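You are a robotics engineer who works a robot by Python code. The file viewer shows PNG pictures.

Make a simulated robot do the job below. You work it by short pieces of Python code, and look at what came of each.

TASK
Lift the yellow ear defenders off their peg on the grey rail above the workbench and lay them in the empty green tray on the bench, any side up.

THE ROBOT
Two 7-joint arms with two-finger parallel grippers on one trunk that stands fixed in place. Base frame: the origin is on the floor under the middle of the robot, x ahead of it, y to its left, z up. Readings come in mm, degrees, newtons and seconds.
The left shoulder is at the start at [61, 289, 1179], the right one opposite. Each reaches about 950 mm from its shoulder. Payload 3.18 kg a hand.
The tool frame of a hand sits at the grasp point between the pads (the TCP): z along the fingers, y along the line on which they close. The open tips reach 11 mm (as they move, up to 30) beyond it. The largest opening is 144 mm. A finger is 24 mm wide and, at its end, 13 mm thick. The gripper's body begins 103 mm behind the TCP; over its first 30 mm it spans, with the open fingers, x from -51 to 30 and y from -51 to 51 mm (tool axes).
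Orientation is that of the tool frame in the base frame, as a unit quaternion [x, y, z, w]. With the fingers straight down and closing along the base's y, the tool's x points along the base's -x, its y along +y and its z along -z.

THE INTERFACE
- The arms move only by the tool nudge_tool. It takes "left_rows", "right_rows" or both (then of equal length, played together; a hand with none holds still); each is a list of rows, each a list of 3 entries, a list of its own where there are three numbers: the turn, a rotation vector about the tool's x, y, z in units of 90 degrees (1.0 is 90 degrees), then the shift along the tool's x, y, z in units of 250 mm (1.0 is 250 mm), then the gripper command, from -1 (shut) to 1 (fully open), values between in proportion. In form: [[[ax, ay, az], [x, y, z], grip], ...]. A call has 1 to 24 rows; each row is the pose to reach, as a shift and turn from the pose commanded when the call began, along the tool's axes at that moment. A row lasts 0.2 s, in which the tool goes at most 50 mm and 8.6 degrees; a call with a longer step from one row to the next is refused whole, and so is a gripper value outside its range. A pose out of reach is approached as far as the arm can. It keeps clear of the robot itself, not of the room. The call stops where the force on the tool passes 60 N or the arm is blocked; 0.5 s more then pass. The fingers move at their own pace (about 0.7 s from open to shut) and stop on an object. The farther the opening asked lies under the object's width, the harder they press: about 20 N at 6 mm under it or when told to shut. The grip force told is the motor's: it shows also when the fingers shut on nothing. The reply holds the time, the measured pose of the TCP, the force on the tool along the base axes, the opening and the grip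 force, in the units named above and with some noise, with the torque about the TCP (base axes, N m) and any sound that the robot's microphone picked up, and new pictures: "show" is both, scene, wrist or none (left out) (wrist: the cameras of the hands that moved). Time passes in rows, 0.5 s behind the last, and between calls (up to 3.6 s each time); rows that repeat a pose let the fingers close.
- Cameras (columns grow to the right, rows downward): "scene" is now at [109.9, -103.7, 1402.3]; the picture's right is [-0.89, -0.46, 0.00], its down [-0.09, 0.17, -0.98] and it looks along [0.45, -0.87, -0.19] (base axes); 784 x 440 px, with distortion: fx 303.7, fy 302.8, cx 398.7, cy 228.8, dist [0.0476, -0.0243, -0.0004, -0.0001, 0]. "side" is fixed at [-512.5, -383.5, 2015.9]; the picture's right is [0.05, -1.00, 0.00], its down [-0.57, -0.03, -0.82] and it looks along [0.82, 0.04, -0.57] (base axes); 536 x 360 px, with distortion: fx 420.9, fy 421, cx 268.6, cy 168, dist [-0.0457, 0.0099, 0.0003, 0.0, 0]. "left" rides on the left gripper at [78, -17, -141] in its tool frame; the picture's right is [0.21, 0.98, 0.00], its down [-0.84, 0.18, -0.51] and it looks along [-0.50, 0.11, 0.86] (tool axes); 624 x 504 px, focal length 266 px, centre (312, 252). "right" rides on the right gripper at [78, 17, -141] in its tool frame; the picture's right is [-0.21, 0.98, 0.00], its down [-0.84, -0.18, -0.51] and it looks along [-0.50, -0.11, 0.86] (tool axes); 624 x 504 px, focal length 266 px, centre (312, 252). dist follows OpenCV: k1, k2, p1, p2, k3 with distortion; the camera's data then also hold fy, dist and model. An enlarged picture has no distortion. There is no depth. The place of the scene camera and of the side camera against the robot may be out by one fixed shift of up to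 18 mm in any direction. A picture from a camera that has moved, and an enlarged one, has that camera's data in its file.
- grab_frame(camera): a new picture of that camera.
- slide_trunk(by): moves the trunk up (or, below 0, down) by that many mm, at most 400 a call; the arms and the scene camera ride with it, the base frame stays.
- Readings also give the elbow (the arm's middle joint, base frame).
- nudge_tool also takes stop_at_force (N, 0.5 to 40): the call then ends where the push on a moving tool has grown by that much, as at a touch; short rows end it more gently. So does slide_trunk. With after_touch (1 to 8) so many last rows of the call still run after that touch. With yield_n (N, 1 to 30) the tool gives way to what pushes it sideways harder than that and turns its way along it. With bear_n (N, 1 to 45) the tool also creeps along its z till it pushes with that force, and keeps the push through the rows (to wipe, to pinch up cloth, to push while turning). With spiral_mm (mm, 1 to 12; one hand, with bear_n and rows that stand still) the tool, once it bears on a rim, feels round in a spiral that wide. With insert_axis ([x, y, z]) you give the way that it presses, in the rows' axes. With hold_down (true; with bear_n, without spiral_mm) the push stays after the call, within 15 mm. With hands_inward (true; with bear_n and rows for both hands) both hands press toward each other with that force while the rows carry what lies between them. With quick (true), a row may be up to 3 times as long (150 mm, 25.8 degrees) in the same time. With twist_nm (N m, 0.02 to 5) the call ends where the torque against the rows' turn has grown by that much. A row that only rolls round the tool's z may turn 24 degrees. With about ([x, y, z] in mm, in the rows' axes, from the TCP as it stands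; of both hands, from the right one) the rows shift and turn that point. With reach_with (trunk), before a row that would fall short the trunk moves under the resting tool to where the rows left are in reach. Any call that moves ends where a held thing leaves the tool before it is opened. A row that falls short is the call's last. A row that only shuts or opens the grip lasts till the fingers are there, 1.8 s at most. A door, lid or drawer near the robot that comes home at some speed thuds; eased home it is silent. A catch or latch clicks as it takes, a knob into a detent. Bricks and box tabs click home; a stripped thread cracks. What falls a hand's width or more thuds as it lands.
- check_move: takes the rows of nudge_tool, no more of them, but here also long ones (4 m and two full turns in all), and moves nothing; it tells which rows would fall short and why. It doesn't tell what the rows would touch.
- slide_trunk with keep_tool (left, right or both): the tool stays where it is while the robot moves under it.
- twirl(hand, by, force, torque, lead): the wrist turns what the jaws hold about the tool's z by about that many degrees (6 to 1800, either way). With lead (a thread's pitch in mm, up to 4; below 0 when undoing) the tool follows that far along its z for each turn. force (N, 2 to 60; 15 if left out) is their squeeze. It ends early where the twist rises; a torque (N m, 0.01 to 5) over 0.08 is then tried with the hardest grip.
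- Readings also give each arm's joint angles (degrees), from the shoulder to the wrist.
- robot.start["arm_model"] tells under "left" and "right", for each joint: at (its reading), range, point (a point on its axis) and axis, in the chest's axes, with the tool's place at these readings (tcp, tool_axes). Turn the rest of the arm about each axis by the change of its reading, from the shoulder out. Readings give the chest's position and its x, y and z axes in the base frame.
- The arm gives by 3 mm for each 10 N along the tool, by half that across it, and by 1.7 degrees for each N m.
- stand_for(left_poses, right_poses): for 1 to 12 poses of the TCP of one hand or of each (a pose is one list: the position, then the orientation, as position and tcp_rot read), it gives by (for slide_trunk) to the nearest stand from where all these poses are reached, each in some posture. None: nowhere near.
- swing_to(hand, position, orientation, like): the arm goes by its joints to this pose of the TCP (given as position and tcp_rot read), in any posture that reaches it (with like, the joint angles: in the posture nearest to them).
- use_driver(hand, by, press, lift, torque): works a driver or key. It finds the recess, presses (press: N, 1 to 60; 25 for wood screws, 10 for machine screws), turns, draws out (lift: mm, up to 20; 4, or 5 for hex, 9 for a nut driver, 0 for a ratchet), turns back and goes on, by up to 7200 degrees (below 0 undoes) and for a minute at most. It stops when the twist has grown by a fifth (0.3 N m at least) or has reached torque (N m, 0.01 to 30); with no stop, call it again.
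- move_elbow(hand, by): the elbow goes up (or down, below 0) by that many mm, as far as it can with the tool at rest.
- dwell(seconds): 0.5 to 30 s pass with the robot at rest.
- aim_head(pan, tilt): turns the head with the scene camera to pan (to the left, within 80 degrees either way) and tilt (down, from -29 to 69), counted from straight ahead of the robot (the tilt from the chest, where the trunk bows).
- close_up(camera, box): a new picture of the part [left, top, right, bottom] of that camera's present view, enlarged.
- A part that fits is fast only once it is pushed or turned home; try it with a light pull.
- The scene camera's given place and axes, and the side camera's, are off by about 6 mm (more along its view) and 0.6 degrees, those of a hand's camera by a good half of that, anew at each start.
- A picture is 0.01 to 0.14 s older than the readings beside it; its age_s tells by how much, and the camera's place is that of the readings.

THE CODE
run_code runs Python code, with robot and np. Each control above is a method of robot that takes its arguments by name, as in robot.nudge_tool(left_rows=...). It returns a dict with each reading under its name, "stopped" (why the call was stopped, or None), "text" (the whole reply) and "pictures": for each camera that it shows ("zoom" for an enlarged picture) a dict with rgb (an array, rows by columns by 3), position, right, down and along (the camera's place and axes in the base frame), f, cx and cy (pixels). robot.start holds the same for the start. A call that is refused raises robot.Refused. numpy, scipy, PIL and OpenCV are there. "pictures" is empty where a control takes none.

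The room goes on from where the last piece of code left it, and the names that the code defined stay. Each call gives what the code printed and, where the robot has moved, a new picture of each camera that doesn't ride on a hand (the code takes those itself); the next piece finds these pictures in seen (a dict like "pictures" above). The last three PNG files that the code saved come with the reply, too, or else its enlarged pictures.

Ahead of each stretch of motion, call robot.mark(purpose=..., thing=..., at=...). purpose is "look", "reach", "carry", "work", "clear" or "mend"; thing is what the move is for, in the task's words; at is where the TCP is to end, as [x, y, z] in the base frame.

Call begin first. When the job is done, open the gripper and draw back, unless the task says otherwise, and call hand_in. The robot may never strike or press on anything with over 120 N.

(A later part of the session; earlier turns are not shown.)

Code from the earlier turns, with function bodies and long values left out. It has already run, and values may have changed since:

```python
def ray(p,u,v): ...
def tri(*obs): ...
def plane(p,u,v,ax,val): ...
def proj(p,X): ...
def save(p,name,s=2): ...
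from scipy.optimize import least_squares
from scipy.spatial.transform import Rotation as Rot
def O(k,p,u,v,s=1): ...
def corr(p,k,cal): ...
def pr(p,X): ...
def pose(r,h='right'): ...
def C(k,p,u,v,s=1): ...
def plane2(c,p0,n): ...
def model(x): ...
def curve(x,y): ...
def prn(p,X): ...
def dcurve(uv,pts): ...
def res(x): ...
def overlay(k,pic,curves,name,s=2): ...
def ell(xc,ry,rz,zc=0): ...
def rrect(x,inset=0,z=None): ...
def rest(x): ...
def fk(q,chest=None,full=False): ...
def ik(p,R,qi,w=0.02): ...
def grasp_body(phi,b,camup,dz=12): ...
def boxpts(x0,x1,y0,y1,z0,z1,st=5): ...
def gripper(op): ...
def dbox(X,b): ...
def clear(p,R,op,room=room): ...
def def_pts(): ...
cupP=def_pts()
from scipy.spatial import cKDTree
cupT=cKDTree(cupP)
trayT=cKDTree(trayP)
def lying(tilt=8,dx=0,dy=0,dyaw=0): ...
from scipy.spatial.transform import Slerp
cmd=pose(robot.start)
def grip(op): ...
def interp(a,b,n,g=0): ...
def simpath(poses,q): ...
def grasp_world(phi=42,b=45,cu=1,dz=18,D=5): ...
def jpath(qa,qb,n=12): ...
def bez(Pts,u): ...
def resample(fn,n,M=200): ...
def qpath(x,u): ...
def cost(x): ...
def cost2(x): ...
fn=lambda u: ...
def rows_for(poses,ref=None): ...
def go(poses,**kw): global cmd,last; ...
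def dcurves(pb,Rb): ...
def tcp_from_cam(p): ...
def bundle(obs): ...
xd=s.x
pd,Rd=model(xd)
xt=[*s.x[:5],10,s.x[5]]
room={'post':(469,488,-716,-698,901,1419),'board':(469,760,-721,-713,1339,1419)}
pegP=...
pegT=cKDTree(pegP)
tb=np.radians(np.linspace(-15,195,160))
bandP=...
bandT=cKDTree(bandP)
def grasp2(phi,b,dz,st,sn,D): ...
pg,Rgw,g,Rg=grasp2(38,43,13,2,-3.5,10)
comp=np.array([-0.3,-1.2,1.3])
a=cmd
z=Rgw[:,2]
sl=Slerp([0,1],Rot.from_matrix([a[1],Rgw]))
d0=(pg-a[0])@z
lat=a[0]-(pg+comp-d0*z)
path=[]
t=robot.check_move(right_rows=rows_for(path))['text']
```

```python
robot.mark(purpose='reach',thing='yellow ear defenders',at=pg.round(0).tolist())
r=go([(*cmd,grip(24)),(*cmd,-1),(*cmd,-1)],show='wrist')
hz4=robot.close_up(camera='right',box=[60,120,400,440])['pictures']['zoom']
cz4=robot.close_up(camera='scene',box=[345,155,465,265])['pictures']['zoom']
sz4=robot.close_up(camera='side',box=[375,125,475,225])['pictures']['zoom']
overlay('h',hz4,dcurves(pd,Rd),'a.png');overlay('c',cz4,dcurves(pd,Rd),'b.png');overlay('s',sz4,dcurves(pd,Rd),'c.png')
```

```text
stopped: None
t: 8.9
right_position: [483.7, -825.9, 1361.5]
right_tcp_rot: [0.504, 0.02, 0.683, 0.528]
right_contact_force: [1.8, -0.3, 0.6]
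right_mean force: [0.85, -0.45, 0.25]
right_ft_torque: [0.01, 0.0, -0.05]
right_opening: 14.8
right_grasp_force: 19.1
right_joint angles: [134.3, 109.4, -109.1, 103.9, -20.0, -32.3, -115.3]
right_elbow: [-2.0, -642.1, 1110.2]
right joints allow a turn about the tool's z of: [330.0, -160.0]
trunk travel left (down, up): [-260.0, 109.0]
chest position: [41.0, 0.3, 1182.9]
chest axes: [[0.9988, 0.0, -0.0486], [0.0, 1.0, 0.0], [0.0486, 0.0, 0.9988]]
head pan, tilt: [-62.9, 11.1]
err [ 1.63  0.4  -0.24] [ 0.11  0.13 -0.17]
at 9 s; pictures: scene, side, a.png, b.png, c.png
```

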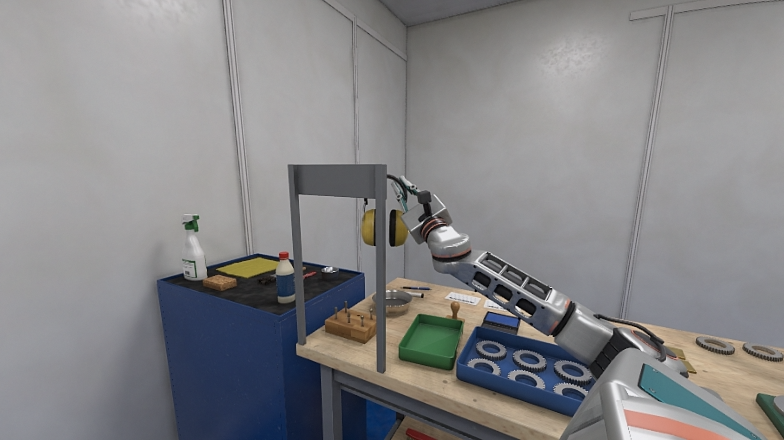

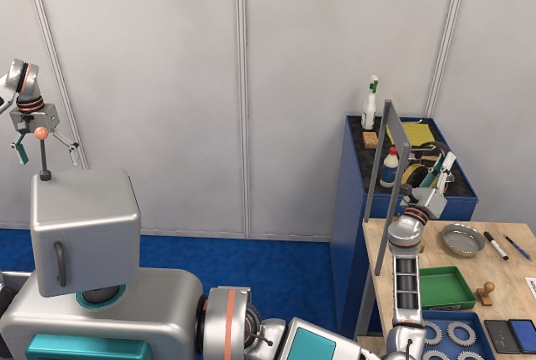

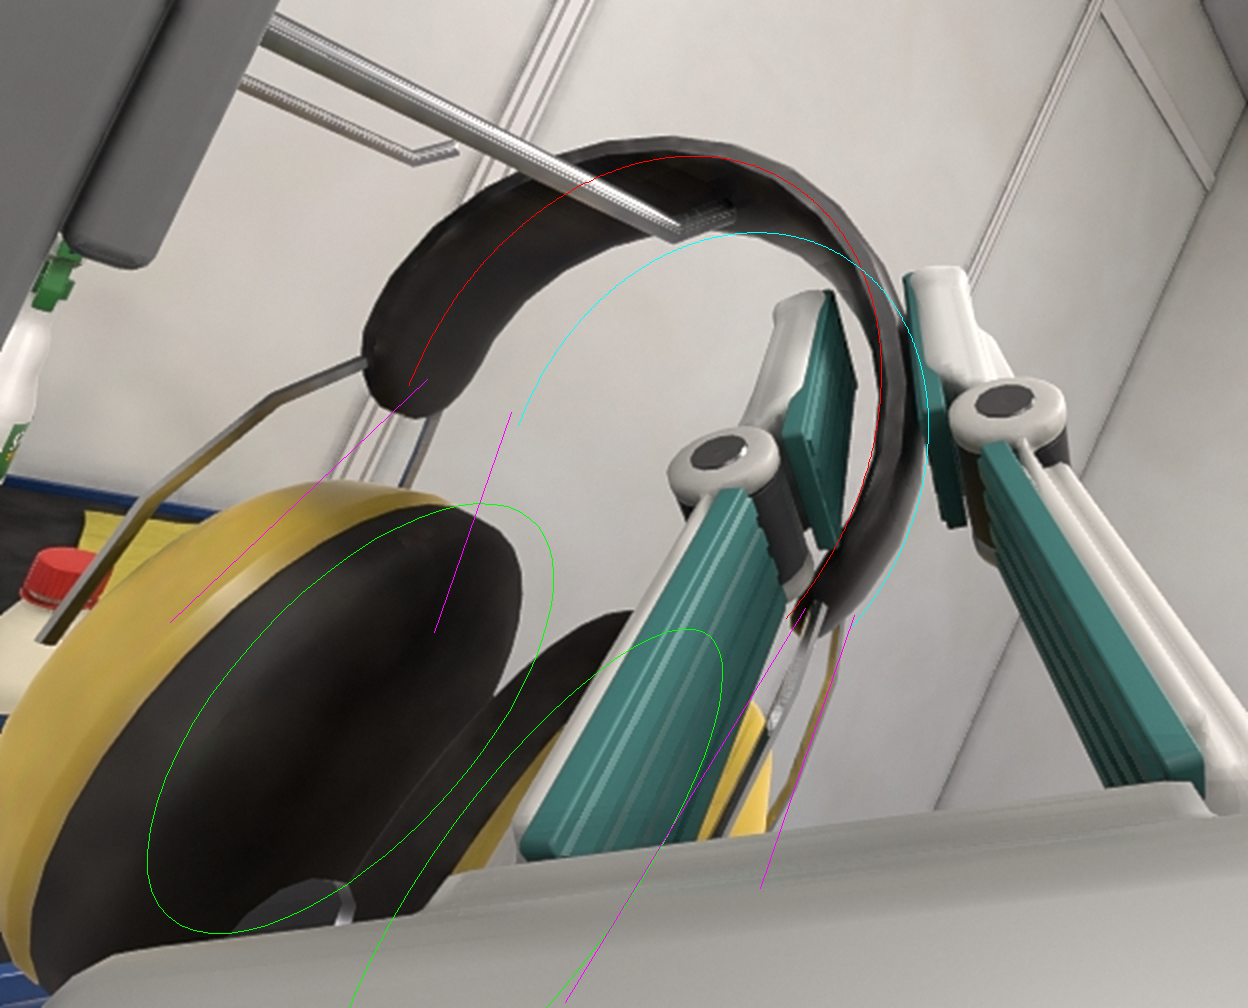

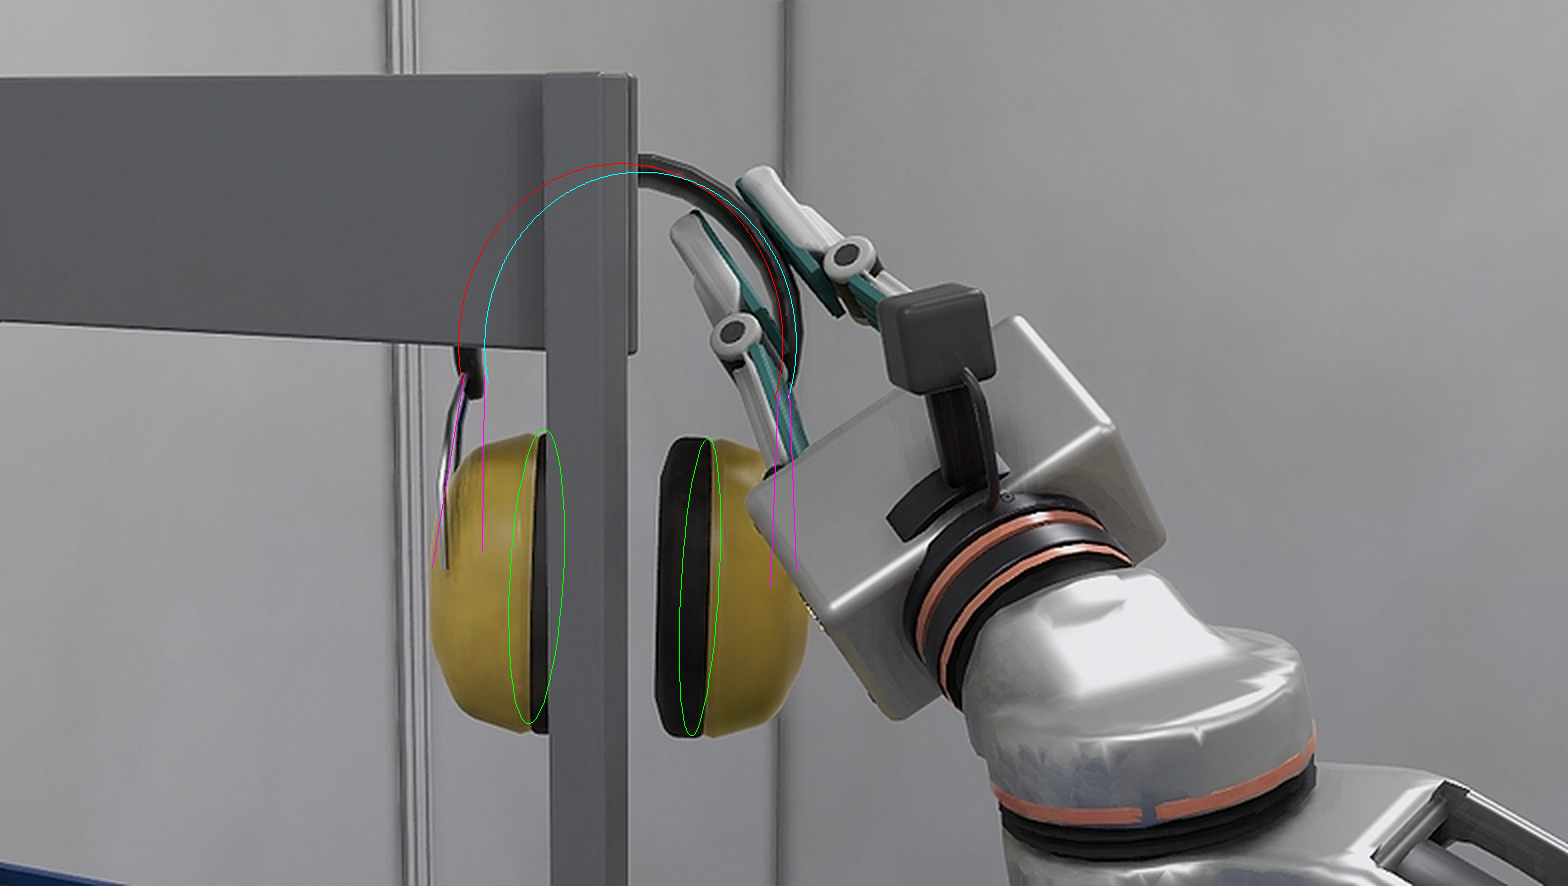

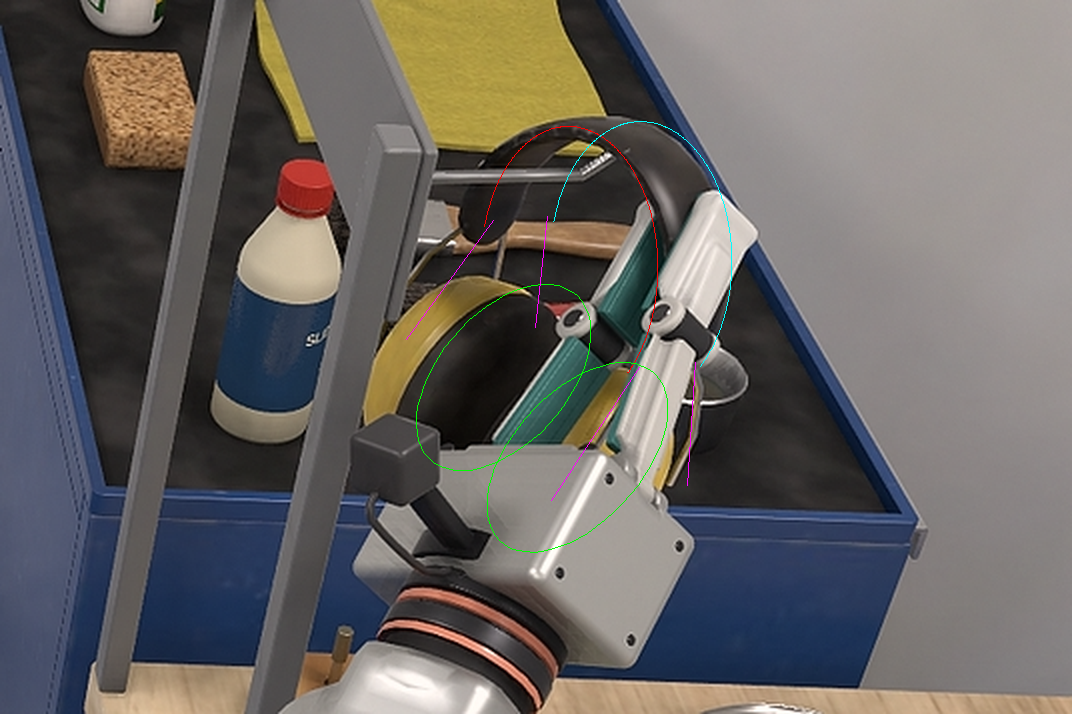

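```python
def fitpose(feats,edges,p0,R0,prior=0.02):
    def un(x):return p0+x[:3],Rot.from_rotvec(np.radians(x[3:])).as_matrix()@R0
    def rr(x):
        p,R=un(x);r=[]
        for sx,sy,kind,k,pic,u,v,s in feats:
            X=[sx*xd[6],sy*xd[7],0] if kind=='p' else [sx*xd[8],sy*xd[9],xd[10]]
            q,u,v=C(k,pic,u,v,s);Xw=p+R@X;r+=list((pr(q,Xw)-[u,v])*np.linalg.norm(Xw-q['position'])/q['f'])
        cw=p+curve(xd,xd[14])@R.T
        for k,pic,u,v,s in edges:
            q,u,v=C(k,pic,u,v,s);r.append(0.6*dcurve(np.array([u,v]),prn(q,cw))*np.linalg.norm(p-q['position'])/q['f'])
        return np.concatenate([r,prior*x])
    s=least_squares(rr,np.zeros(6));print('fit',s.x,np.abs(s.fun).max());return un(s.x)
f4=[(1,1,'p','h',hz4,45,640,2),(1,1,'e','h',hz4,365,361,2),(-1,1,'e','h',hz4,818,603,2),(1,1,'p','c',cz4,443,569,2),(1,1,'e','c',cz4,465,373,2),(1,1,'e','s',sz4,459,232,2),(-1,-1,'p','s',sz4,672,485,2)]
e4=[('h',hz4,u,v,2) for u,v in [(400,277),(450,225),(510,188),(600,160),(670,148),(740,160),(800,192),(850,250),(883,320),(893,400),(880,480)]]
p1,R1=fitpose(f4,e4,pd,Rd);print(p1,Rot.from_matrix(R1).as_euler('ZXY',degrees=True))
pt,Rt=tcp_from_cam(hz4);Rg=R1.T@Rt;g=R1.T@(pt-p1);print('tcp in body',g,Rg)
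overlay('h',hz4,dcurves(p1,R1),'a.png')
xt_=xt
trayP=np.concatenate([np.concatenate([np.linspace(a,b,25) for a,b in zip(rrect(xt,i,z)[:-1],rrect(xt,i,z)[1:])]) for i in (-1.5,1.5) for z in np.linspace(904,940,10)]);trayT=cKDTree(trayP)
pl,Rl=lying(5,1,1);fin=(pl+Rl@g,Rl@Rg);print('final',fin)
a=cmd;ab=(fin[0]+[0,0,85],fin[1]);sl=Slerp([0,1],Rot.from_matrix([a[1],ab[1]]))
pre=[(a[0]+d,a[1],-1) for d in np.array([[0,-1,5],[-1,-6,12],[-2,-20,16],[-5,-42,17]])]
b0=pre[-1][0];ctrl=[b0,b0+[-15,-95,0],ab[0]+[10,-10,190],ab[0]]
N=19;ease=lambda u:(1-np.cos(np.pi*(0.22+0.78*u)))/2
path=list(pre)
for i in range(1,N+1):
    u=(ease(i/N)-ease(0))/(1-ease(0));w=np.clip((u-0.04)/0.92,0,1);w=w*w*(3-2*w)*0.5+w*0.5
    path.append((bez(ctrl,u),sl(w).as_matrix(),-1))
objP=np.concatenate([cupP,bandP[::5]]);GPp=np.concatenate(list(gripper(15).values()))[::3];prev=a
qq=np.array(last['right_joint angles'])
for p,R,_ in path:
    Rb=R@Rg.T;pb=p-Rb@g;X=pb+objP@Rb.T;Hh=p+GPp@R.T;qq,e=ik(p,R,qq,0.05)
    print(p.round(0),'step',round(np.linalg.norm(p-prev[0])),round(np.degrees(Rot.from_matrix(prev[1].T@R).magnitude()),1),'obj-peg',round(pegT.query(X)[0].min()-3),'obj-post',round(min(dbox(X,room['post']),dbox(X,room['board']))),'hand-post',round(min(dbox(Hh,room['post']),dbox(Hh,room['board']))),'hand-peg',round(pegT.query(Hh)[0].min()-3),'zmin',round(X[:,2].min()),qq.round(0),round(e,1));prev=(p,R)
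print(robot.check_move(right_rows=rows_for(path+[(*fin,-1)]))['text'])
```

```text
fit [-6.73 12.5   0.37  5.29  2.55 12.49] 1.958139828976274
[ 521.14 -796.1  1258.13] [31.12 11.21 -1.56]
tcp in body [-43.32  15.52 102.77] [[ 0.45 -0.81  0.37]
 [ 0.72  0.09 -0.69]
 [ 0.52  0.58  0.63]]
final (array([ 372.56, -945.77,  950.17]), array([[ 0.53, -0.72,  0.45],
       [-0.51, -0.7 , -0.5 ],
       [ 0.67,  0.04, -0.74]]))
[ 482. -827. 1367.] step 5 0.0 obj-peg 5 obj-post 46 hand-post 27 hand-peg 15 zmin 1209 [ 134.  109. -108.  103.  -19.  -31. -116.] 0.0
[ 481. -832. 1374.] step 9 0.0 obj-peg 12 obj-post 45 hand-post 31 hand-peg 18 zmin 1216 [ 133.  109. -106.  102.  -18.  -30. -117.] 0.0
[ 480. -846. 1378.] step 15 0.0 obj-peg 16 obj-post 56 hand-post 42 hand-peg 30 zmin 1220 [ 134.  108. -106.   99.  -19.  -28. -117.] 0.0
[ 477. -868. 1379.] step 22 0.0 obj-peg 22 obj-post 76 hand-post 61 hand-peg 50 zmin 1221 [ 135.  108. -106.   95.  -23.  -23. -116.] 0.0
[ 474. -882. 1378.] step 14 0.5 obj-peg 29 obj-post 89 hand-post 73 hand-peg 63 zmin 1220 [ 136.  107. -106.   93.  -24.  -21. -116.] 0.0
[ 470. -895. 1374.] step 15 3.3 obj-peg 40 obj-post 97 hand-post 83 hand-peg 75 zmin 1217 [ 130.  107. -102.   92.  -16.  -22. -120.] 0.0
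[ 465. -908. 1366.] step 16 4.5 obj-peg 51 obj-post 101 hand-post 92 hand-peg 87 zmin 1212 [ 123.  107.  -96.   92.   -4.  -24. -126.] 0.0
[ 458. -919. 1355.] step 18 5.8 obj-peg 65 obj-post 101 hand-post 101 hand-peg 101 zmin 1204 [ 116.  107.  -89.   92.    9.  -27. -133.] 0.0
[ 449. -929. 1340.] step 20 6.9 obj-peg 81 obj-post 99 hand-post 109 hand-peg 117 zmin 1194 [ 111.  108.  -84.   93.   23.  -32. -138.] 0.0
[ 440. -937. 1320.] step 23 7.8 obj-peg 99 obj-post 95 hand-post 117 hand-peg 132 zmin 1182 [ 107.  108.  -80.   93.   36.  -39. -143.] 0.0
[ 430. -943. 1297.] step 26 8.3 obj-peg 117 obj-post 90 hand-post 125 hand-peg 142 zmin 1169 [ 105.  108.  -77.   93.   48.  -47. -145.] 0.0
[ 420. -947. 1270.] step 29 8.5 obj-peg 136 obj-post 85 hand-post 132 hand-peg 152 zmin 1155 [ 104.  108.  -75.   92.   58.  -55. -146.] 0.0
[ 410. -950. 1242.] step 30 8.2 obj-peg 157 obj-post 80 hand-post 140 hand-peg 164 zmin 1140 [ 103.  108.  -74.   91.   66.  -62. -145.] 0.0
[ 402. -951. 1212.] step 31 7.6 obj-peg 179 obj-post 77 hand-post 147 hand-peg 173 zmin 1122 [ 102.  108.  -73.   89.   73.  -68. -143.] 0.0
[ 394. -951. 1181.] step 31 6.8 obj-peg 201 obj-post 75 hand-post 153 hand-peg 182 zmin 1104 [ 101.  107.  -74.   87.   78.  -72. -142.] 0.0
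[ 387. -951. 1151.] step 30 5.7 obj-peg 223 obj-post 74 hand-post 159 hand-peg 194 zmin 1084 [ 100.  107.  -75.   85.   83.  -74. -141.] 0.0
[ 382. -950. 1124.] step 28 4.6 obj-peg 244 obj-post 73 hand-post 164 hand-peg 206 zmin 1064 [  99.  107.  -76.   83.   86.  -75. -140.] 0.0
[ 378. -949. 1098.] step 26 3.5 obj-peg 263 obj-post 73 hand-post 168 hand-peg 217 zmin 1045 [  98.  107.  -78.   82.   89.  -75. -139.] 0.0
[ 376. -948. 1076.] step 22 2.5 obj-peg 281 obj-post 72 hand-post 171 hand-peg 228 zmin 1027 [  98.  107.  -80.   81.   90.  -74. -139.] 0.0
[ 374. -947. 1059.] step 18 1.7 obj-peg 295 obj-post 72 hand-post 172 hand-peg 236 zmin 1012 [  97.  107.  -82.   81.   91.  -73. -139.] 0.0
[ 373. -946. 1046.] step 13 0.1 obj-peg 308 obj-post 72 hand-post 173 hand-peg 242 zmin 1000 [  97.  108.  -84.   82.   90.  -71. -139.] 0.0
[ 373. -946. 1038.] step 8 0.0 obj-peg 316 obj-post 72 hand-post 173 hand-peg 247 zmin 992 [  97.  108.  -85.   82.   90.  -69. -139.] 0.0
[ 373. -946. 1035.] step 3 0.0 obj-peg 318 obj-post 72 hand-post 173 hand-peg 248 zmin 989 [  97.  108.  -86.   82.   90.  -69. -139.] 0.0
every row is in reach
at 9 s; pictures: scene, side, a.png
```

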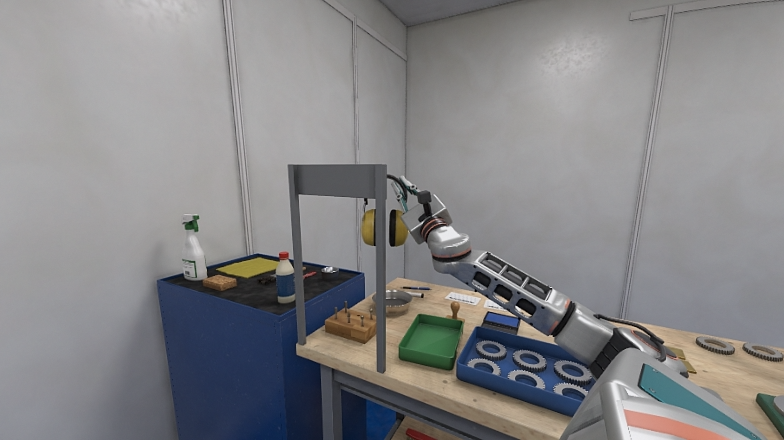

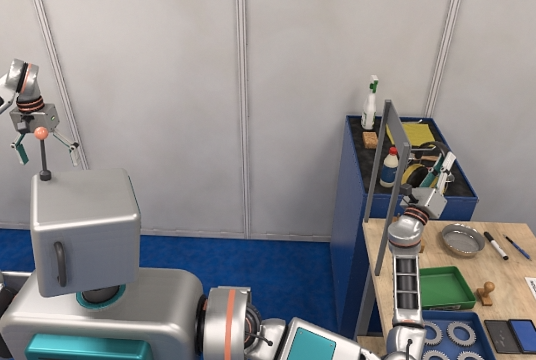

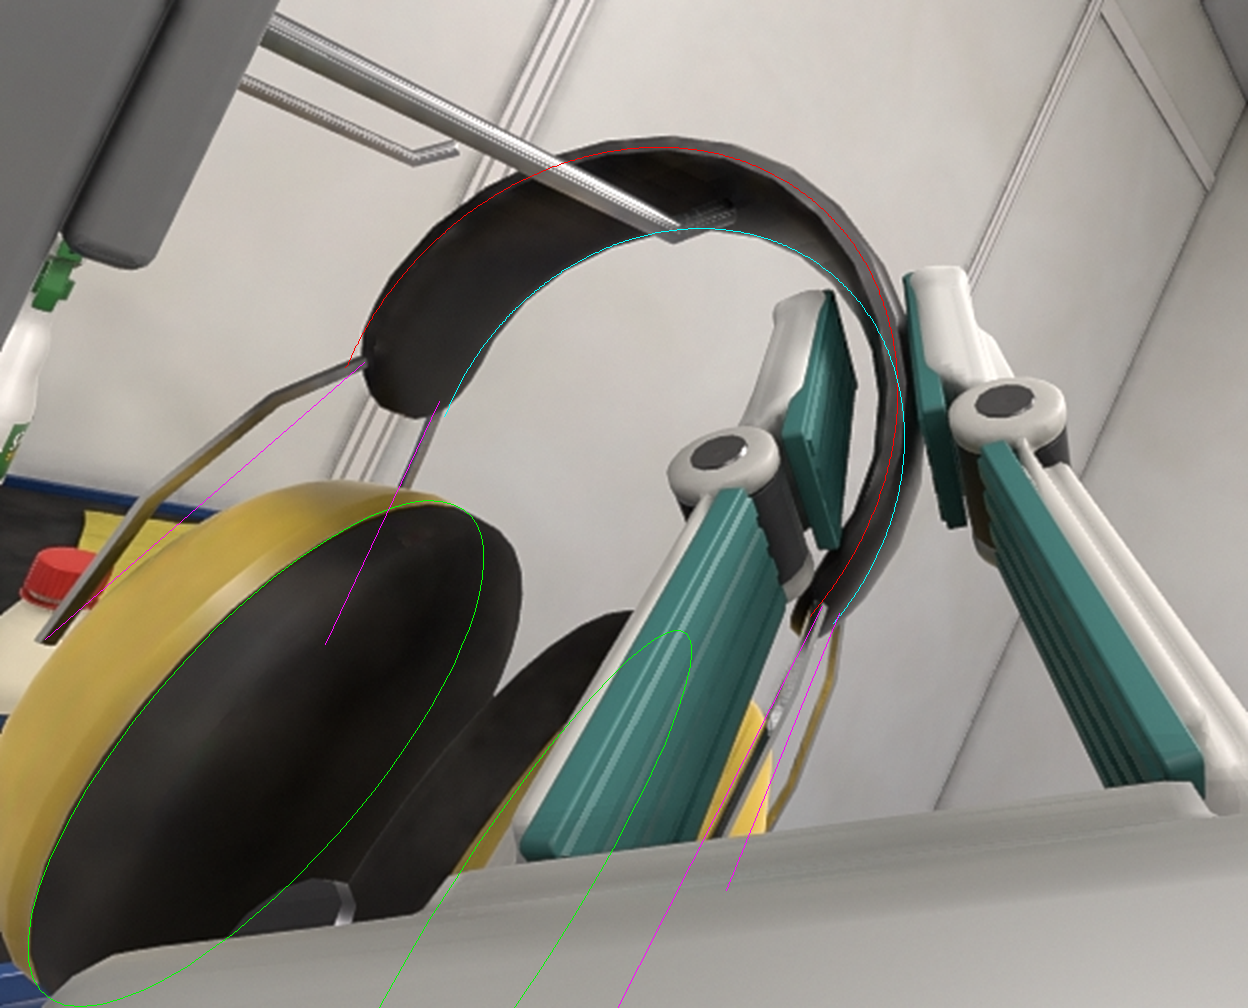

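```python
mid=(np.array([398,-948,1165.]),sl(0.55).as_matrix())
ctrl=[b0,b0+[-12,-80,0],mid[0]+[18,-4,110],mid[0]]
path=list(pre);N=13;ease=lambda u:(1-np.cos(np.pi*(0.3+0.66*u)))/2
for i in range(1,N+1):
    u=(ease(i/N)-ease(0))/(ease(1)-ease(0));w=0.55*np.clip((u-0.05)/0.95,0,1)
    path.append((bez(ctrl,u),sl(w).as_matrix(),-1))
prev=a;ok=True
for p,R,_ in path:
    Rb=R@Rg.T;pb=p-Rb@g;X=pb+objP@Rb.T;Hh=p+GPp@R.T
    c=(round(pegT.query(X)[0].min()-3),round(min(dbox(X,room['post']),dbox(X,room['board']))),round(min(dbox(Hh,room['post']),dbox(Hh,room['board']))))
    print(p.round(0),'step',round(np.linalg.norm(p-prev[0])),round(np.degrees(Rot.from_matrix(prev[1].T@R).magnitude()),1),c,round(X[:,2].min()));prev=(p,R);ok&=c[0]>3 and min(c[1:])>20
t=robot.check_move(right_rows=rows_for(path))['text'];print(t,ok)
def held():
    pt,Rt=tcp_from_cam(robot.grab_frame(camera='right')['pictures']['right']);Rb=Rt@Rg.T;return pt-Rb@g,Rb
if ok and t.startswith('every'):
    robot.mark(purpose='carry',thing='yellow ear defenders',at=mid[0].round(0).tolist())
    r=go(path,show='wrist')
    hz5=robot.close_up(camera='right',box=[60,120,400,440])['pictures']['zoom']
    cz5=robot.close_up(camera='scene',box=[370,220,530,380])['pictures']['zoom']
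    pb,Rb=held();overlay('h',hz5,dcurves(pb,Rb),'a.png');overlay('c',cz5,dcurves(pb,Rb),'b.png')
```

```text
[ 482. -827. 1367.] step 5 0.0 (5, 46, 27) 1209
[ 481. -832. 1374.] step 9 0.0 (12, 45, 31) 1216
[ 480. -846. 1378.] step 15 0.0 (16, 56, 42) 1220
[ 477. -868. 1379.] step 22 0.0 (22, 76, 61) 1221
[ 473. -887. 1376.] step 20 1.8 (33, 93, 77) 1220
[ 467. -904. 1369.] step 19 4.6 (48, 101, 90) 1214
[ 460. -919. 1357.] step 20 4.9 (64, 105, 102) 1204
[ 451. -930. 1340.] step 22 5.0 (81, 106, 112) 1190
[ 442. -938. 1318.] step 25 5.0 (101, 106, 121) 1173
[ 432. -944. 1294.] step 26 4.9 (122, 104, 128) 1154
[ 424. -947. 1269.] step 27 4.6 (144, 102, 135) 1134
[ 416. -949. 1244.] step 26 4.2 (165, 98, 139) 1114
[ 410. -949. 1220.] step 24 3.7 (184, 94, 143) 1096
[ 405. -949. 1200.] step 21 3.2 (202, 91, 146) 1080
[ 401. -949. 1184.] step 17 2.5 (216, 88, 147) 1067
[ 399. -948. 1172.] step 12 1.8 (227, 87, 148) 1058
[ 398. -948. 1165.] step 7 1.0 (233, 86, 149) 1053
every row is in reach True
stopped: None
t: 12.8
right_position: [399.0, -947.2, 1160.8]
right_tcp_rot: [0.75, -0.202, 0.523, 0.35]
right_contact_force: [0.2, -0.7, -2.4]
right_ft_torque: [-0.22, 0.05, 0.03]
right_opening: 14.3
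right_grasp_force: 19.2
right_joint angles: [101.7, 115.8, -88.4, 98.0, 43.7, -43.6, -131.6]
right_elbow: [-66.8, -630.3, 1157.2]
right joints allow a turn about the tool's z of: [340.0, -200.0]
trunk travel left (down, up): [-260.0, 109.0]
chest position: [42.5, -0.2, 1178.3]
chest axes: [[0.9985, 0.0, -0.0541], [0.0, 1.0, 0.0002], [0.0541, -0.0002, 0.9985]]
head pan, tilt: [-62.9, 11.1]
err [ 1.   0.8 -4.2] [ 0.02 -0.02 -0.31]
at 13 s; pictures: scene, side, a.png, b.png
```

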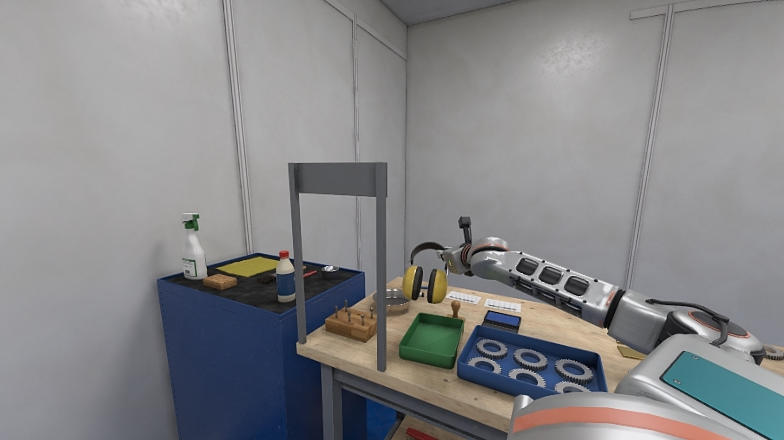

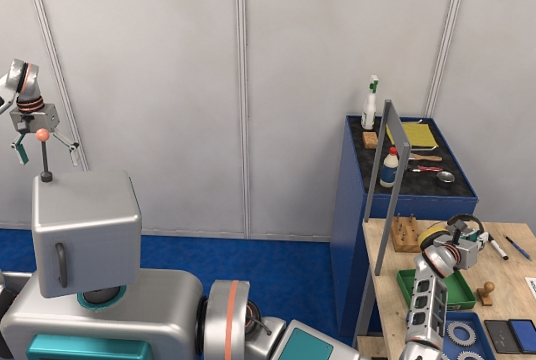

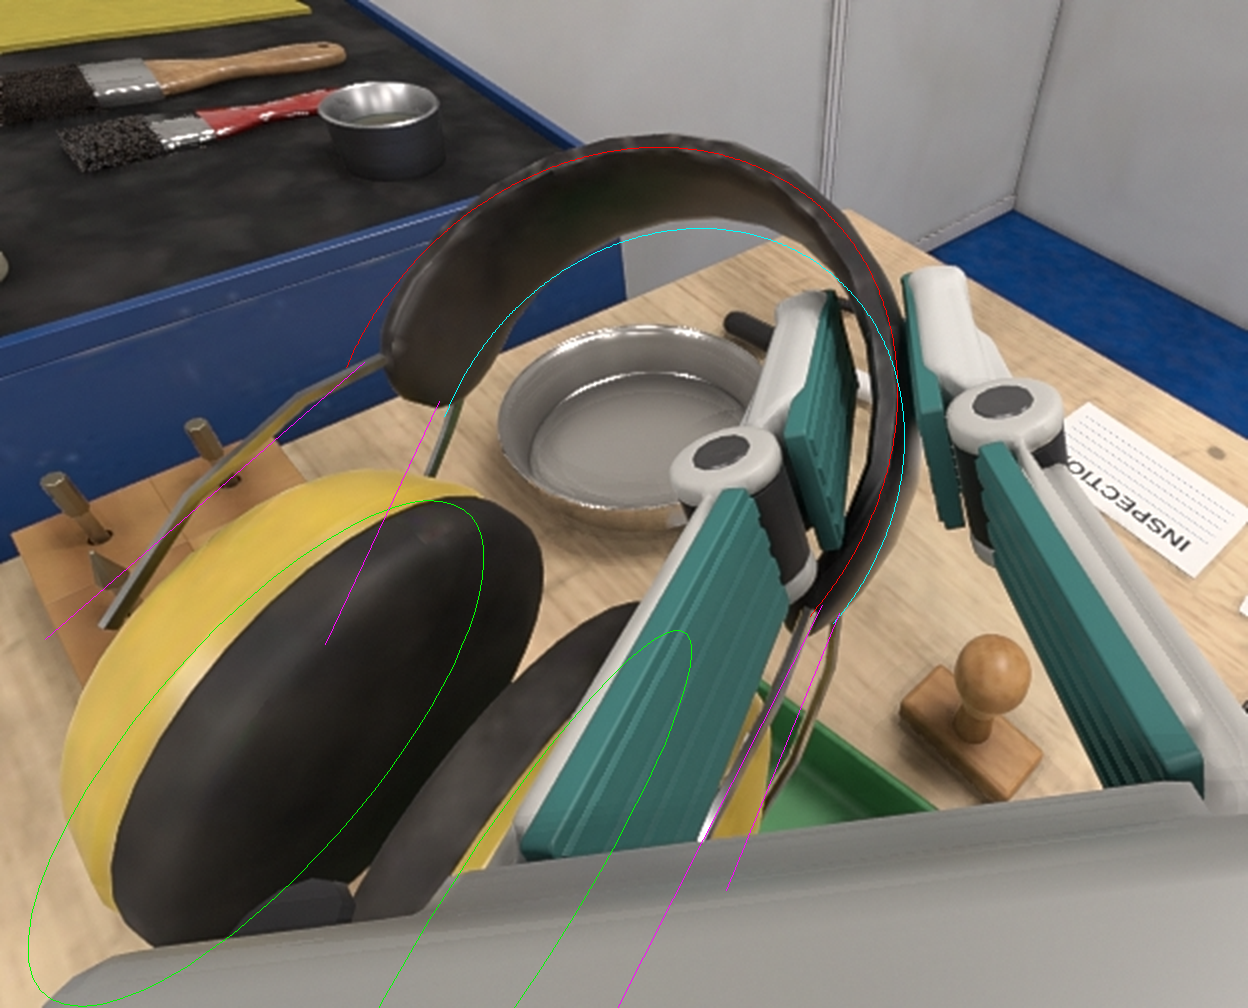

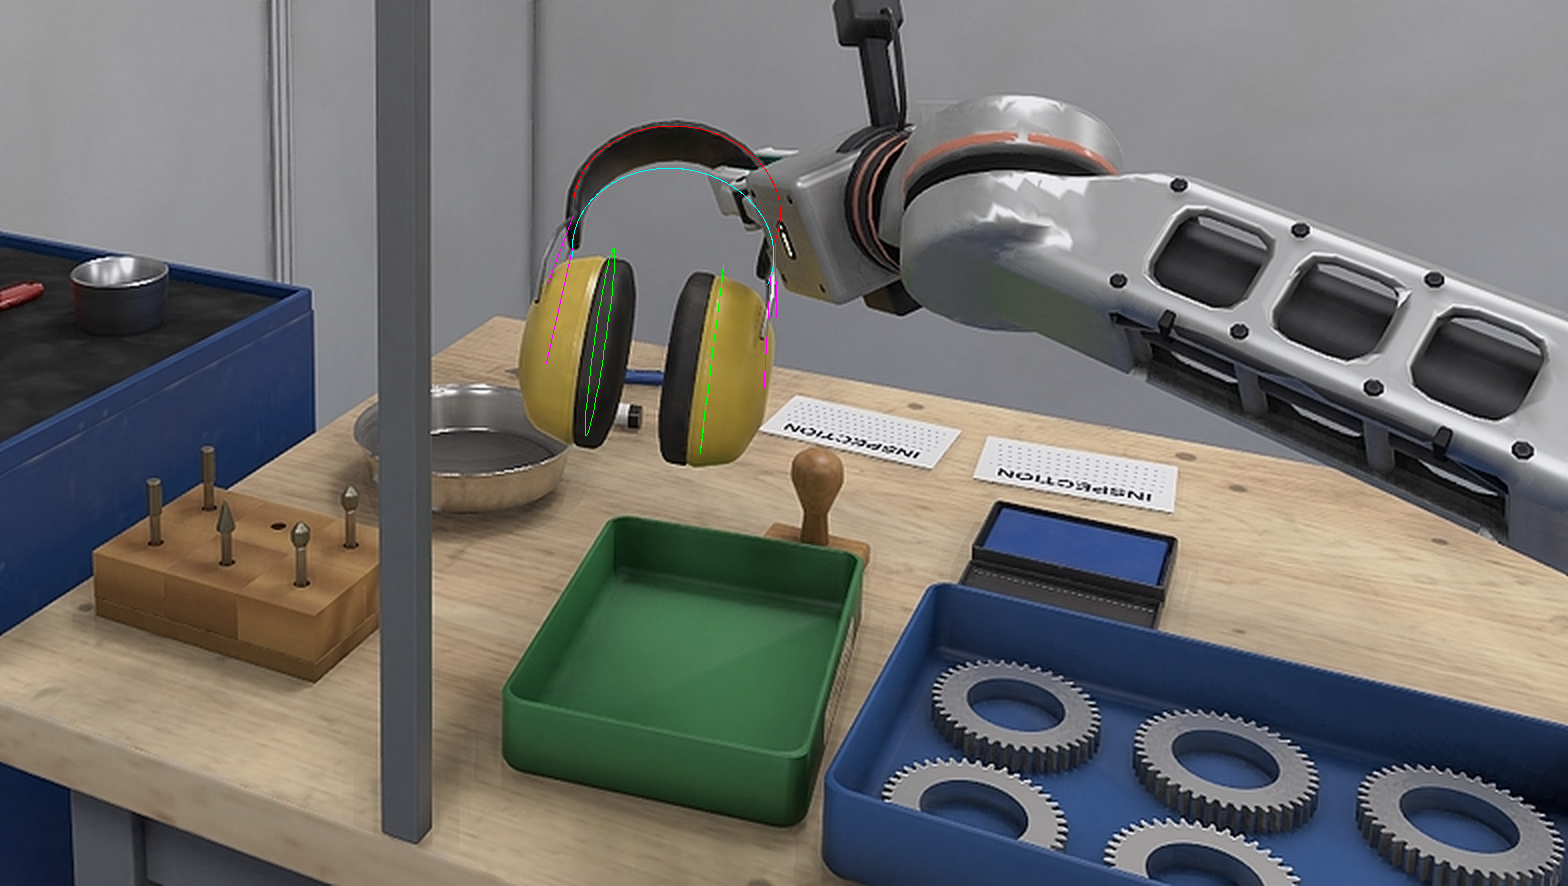

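```python
f5=[(1,1,'p','h',hz5,108,627,2),(1,1,'e','h',hz5,385,359,2),(-1,1,'e','h',hz5,817,610,2),(1,1,'p','c',cz5,537,301,2),(1,1,'e','c',cz5,567,222,2),(-1,1,'p','c',cz5,762,338,2)]
e5=[('h',hz5,u,v,2) for u,v in [(400,290),(440,232),(500,190),(580,155),(660,143),(730,155),(800,190),(850,245),(883,320),(890,400),(878,480)]]
p2,R2=fitpose(f5,e5,pb,Rb);print(p2,Rot.from_matrix(R2).as_euler('ZXY',degrees=True))
pt,Rt=tcp_from_cam(hz5);print(pt);Rg2=R2.T@Rt;g2=R2.T@(pt-p2);print(g,g2,Rg2,Rot.from_matrix(Rg@Rg2.T).as_rotvec(degrees=True))
hf5=robot.grab_frame(camera='right')['pictures']['right']
cs=dcurves(p2,R2)+[(rrect(xt,-1.5),'red'),(rrect(xt,1.5),'yellow')]
overlay('h',hz5,dcurves(p2,R2),'a.png');overlay('c',cz5,cs,'b.png');overlay('h',hf5,cs,'c.png')
```

```text
fit [ 8.03 -7.47 -9.85 -6.05 -2.62 -2.37] 1.1027803788765225
[ 430.74 -865.32 1087.81] [23.12 50.39 -9.08]
[ 399.85 -947.29 1162.14]
[-43.32  15.52 102.77] [-44.66  16.93 104.48] [[ 0.47 -0.79  0.39]
 [ 0.66  0.01 -0.75]
 [ 0.59  0.61  0.53]] [-6.74 -1.84 -0.43]
at 13 s; pictures: a.png, b.png, c.png
```

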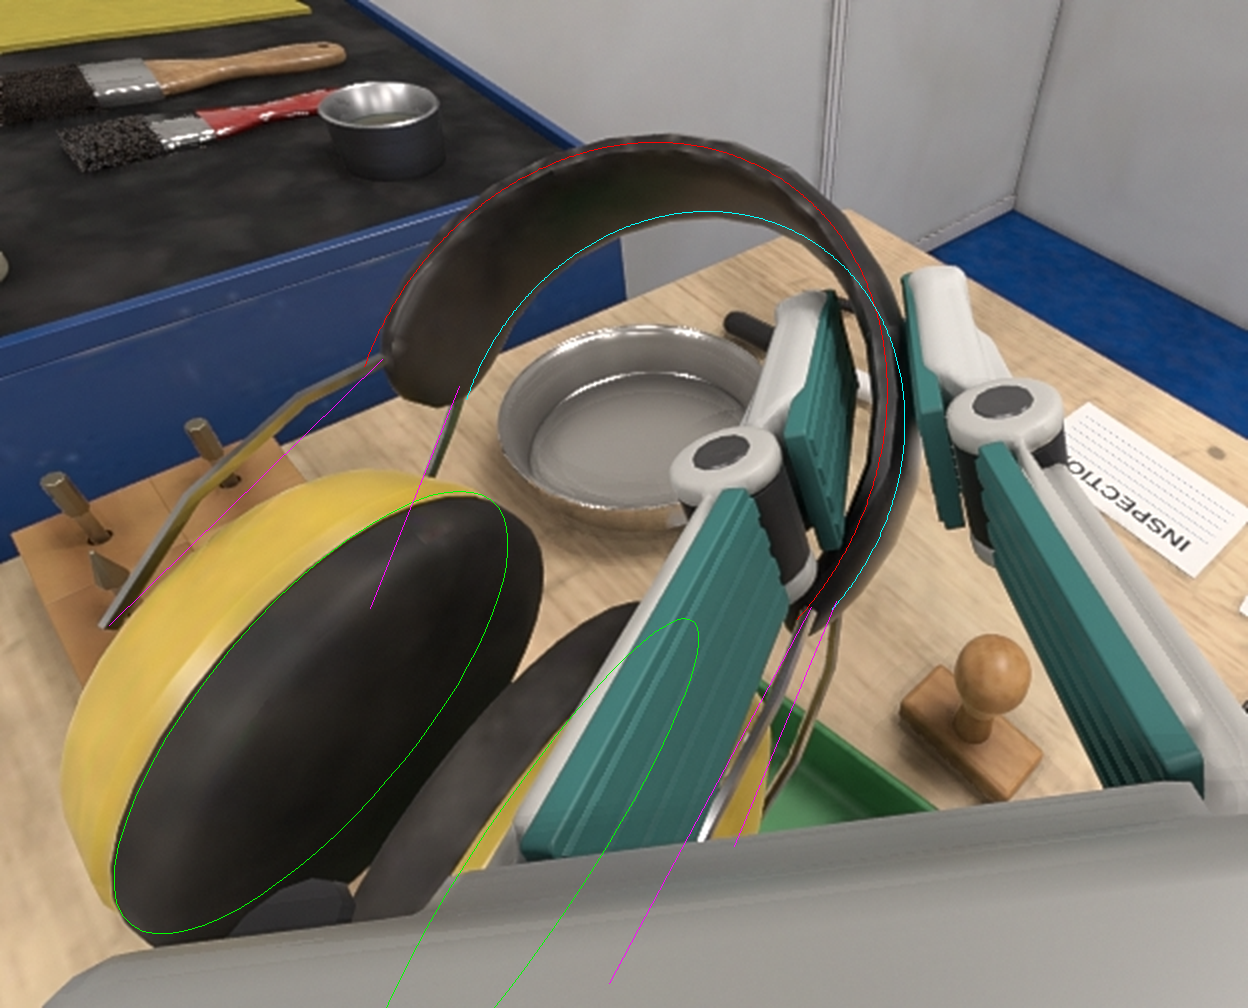

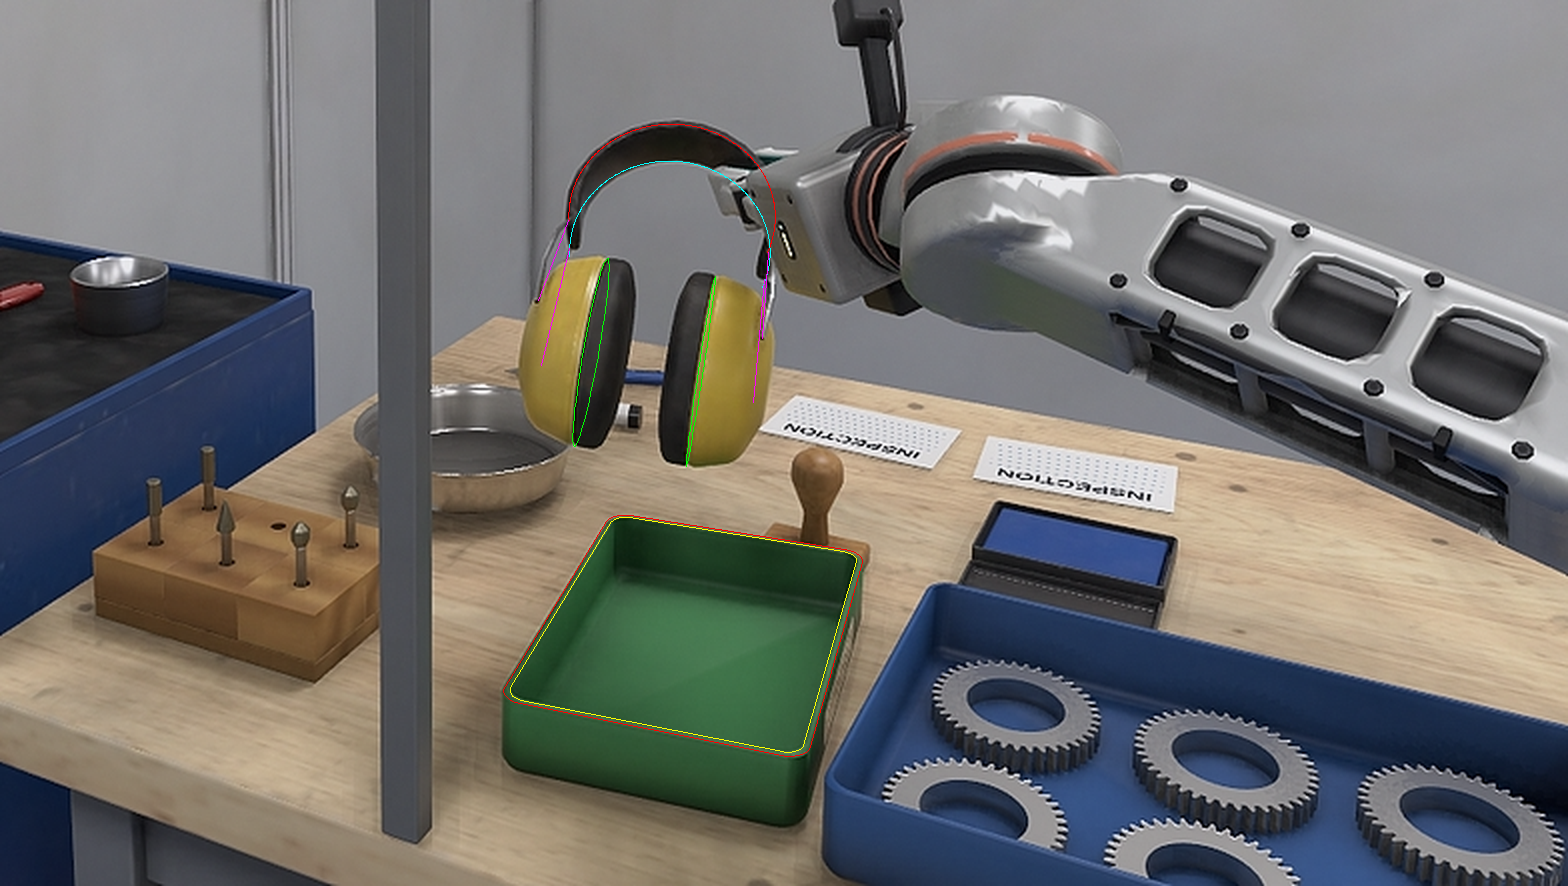

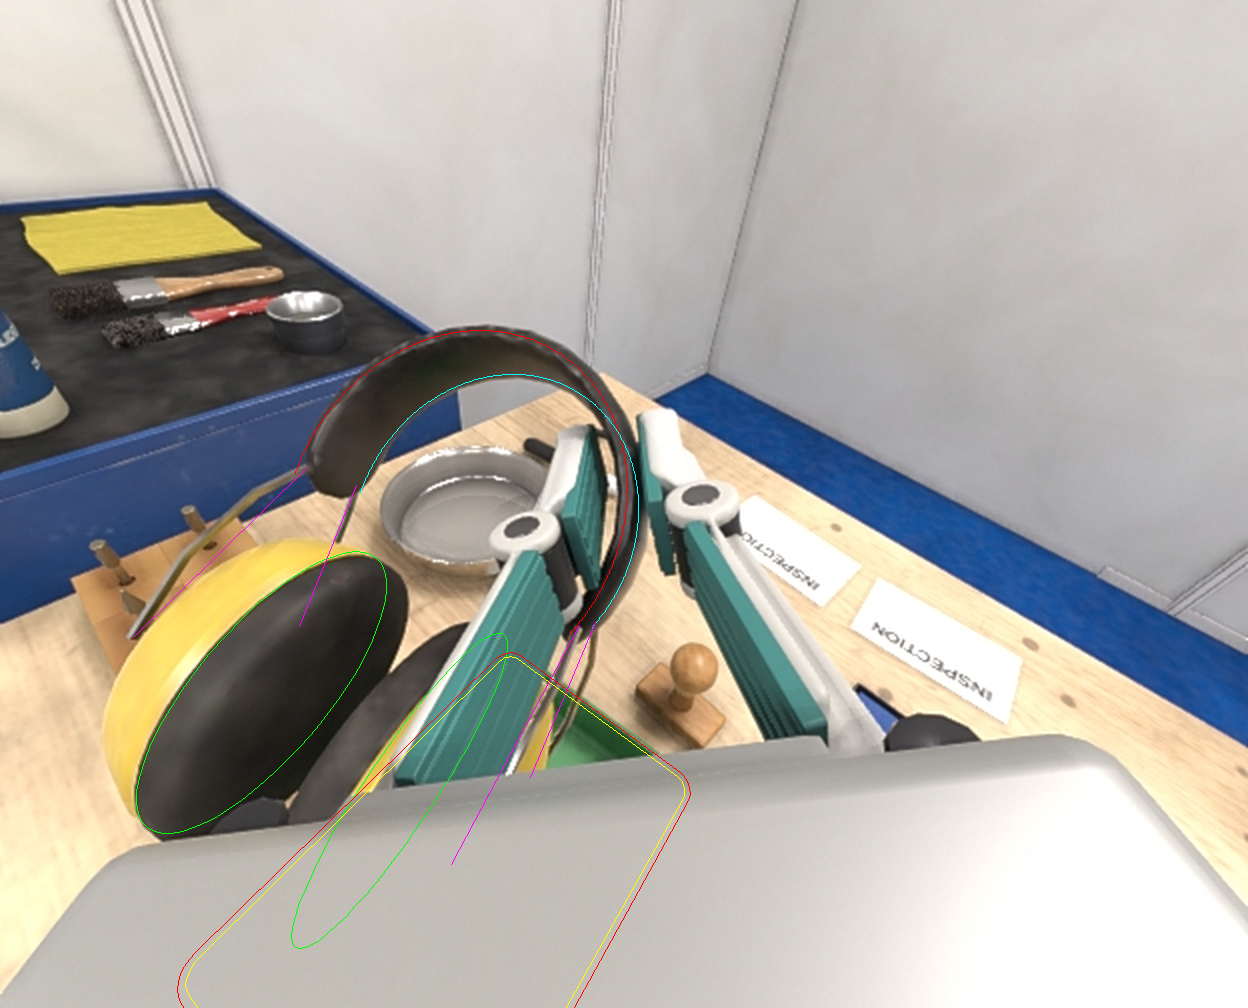

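```python
g,Rg=g2,Rg2
Rtray=Rot.from_euler('Z',xt[2],degrees=True).as_matrix();ctr=np.array([xt[0],xt[1],0]);CC=np.array([0,0,-4.5])
allP=np.concatenate([cupP,bandP[::3]])
pl,Rl=lying(5,0,0);cc_fin=Rtray.T@(pl+Rl@CC-ctr);print('cup centre in tray',cc_fin, 'extent',((pl+allP@Rl.T-ctr)@Rtray).min(0),((pl+allP@Rl.T-ctr)@Rtray).max(0))
def body_at(theta,low,dx=0,dy=0):
    R=Rot.from_euler('ZX',[xt[2],theta],degrees=True).as_matrix()
    p=ctr+Rtray@[cc_fin[0]+dx,cc_fin[1]+dy,0]-R@CC;p[2]=0;p[2]=low-(allP@R.T)[:,2].min();return p,R
def tcp_of(b):return b[0]+b[1]@g,b[1]@Rg
comp=np.array([-1.5,-0.7,3.0])
W1=body_at(76,934,0,-3);w1=tcp_of(W1);w1=(w1[0]+comp,w1[1]);print(w1)
a=cmd;sl=Slerp([0,1],Rot.from_matrix([a[1],w1[1]]));N=11;path=[];prev=a
cca=a[0]+a[1]@Rg.T@(CC-g);ccb=w1[0]+w1[1]@Rg.T@(CC-g)
for i in range(1,N+1):
    u=(1-np.cos(np.pi*i/N))/2;R=sl(u).as_matrix();c=bez([cca,ccb+[0,0,60],ccb],u);p=c-R@Rg.T@(CC-g);path.append((p,R,-1))
    Rb=R@Rg.T;X=p-comp-Rb@g+allP@Rb.T
    print(p.round(0),round(np.linalg.norm(p-prev[0])),round(np.degrees(Rot.from_matrix(prev[1].T@R).magnitude()),1),'tray',round(trayT.query(X)[0].min()),round(X[:,2].min()));prev=(p,R)
t=robot.check_move(right_rows=rows_for(path+[(*tcp_of(body_at(95,904)),-1)]))['text'];print(t)
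if t.startswith('every'):
    robot.mark(purpose='carry',thing='yellow ear defenders',at=w1[0].round(0).tolist())
    r=go(path,show='wrist')
    hz6=robot.close_up(camera='right',box=[60,120,400,440])['pictures']['zoom']
    cz6=robot.close_up(camera='scene',box=[380,270,490,380])['pictures']['zoom']
    sz6=robot.close_up(camera='side',box=[385,235,505,335])['pictures']['zoom']
    pb,Rb=held();cs=dcurves(pb,Rb)+[(rrect(xt,-1.5),'red'),(rrect(xt,1.5),'yellow')]
    overlay('h',hz6,cs,'a.png');overlay('c',cz6,cs,'b.png');overlay('s',sz6,cs,'c.png')
```

```text
cup centre in tray [ -0.    46.01 944.05] extent [-63.   -95.87 904.  ] [ 63.    95.91 984.12]
(array([ 368.37, -944.27, 1020.43]), array([[ 0.52, -0.7 ,  0.49],
       [-0.34, -0.7 , -0.63],
       [ 0.78,  0.16, -0.6 ]]))
[ 397. -948. 1162.] 3 0.5 tray 103 1036
[ 394. -946. 1155.] 8 1.6 tray 98 1030
[ 389. -945. 1142.] 13 2.5 tray 89 1021
[ 384. -943. 1126.] 17 3.2 tray 78 1010
[ 379. -942. 1107.] 20 3.6 tray 66 996
[ 375. -941. 1086.] 21 3.8 tray 52 981
[ 372. -942. 1066.] 21 3.6 tray 39 966
[ 370. -942. 1047.] 18 3.2 tray 28 953
[ 369. -943. 1033.] 15 2.5 tray 20 943
[ 368. -944. 1024.] 9 1.6 tray 16 936
[ 368. -944. 1020.] 3 0.5 tray 15 934
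every row is in reach
stopped: None
t: 15.5
right_position: [368.8, -942.9, 1015.9]
right_tcp_rot: [0.84, -0.311, 0.38, 0.233]
right_contact_force: [0.0, -0.2, -2.9]
right_ft_torque: [-0.22, 0.09, 0.02]
right_opening: 13.7
right_grasp_force: 20.0
right_joint angles: [95.0, 113.5, -93.4, 92.3, 68.3, -53.3, -131.5]
right_elbow: [-57.3, -634.4, 1174.5]
right joints allow a turn about the tool's z of: [320.0, -40.0]
trunk travel left (down, up): [-260.0, 109.0]
chest position: [40.4, 0.2, 1182.9]
chest axes: [[0.9989, 0.0, -0.0471], [0.0, 1.0, 0.0002], [0.0471, -0.0002, 0.9989]]
head pan, tilt: [-62.9, 11.1]
err [ 0.43  1.37 -4.53] [ 0.28 -0.18 -0.01]
at 16 s; pictures: scene, side, a.png, b.png, c.png
```

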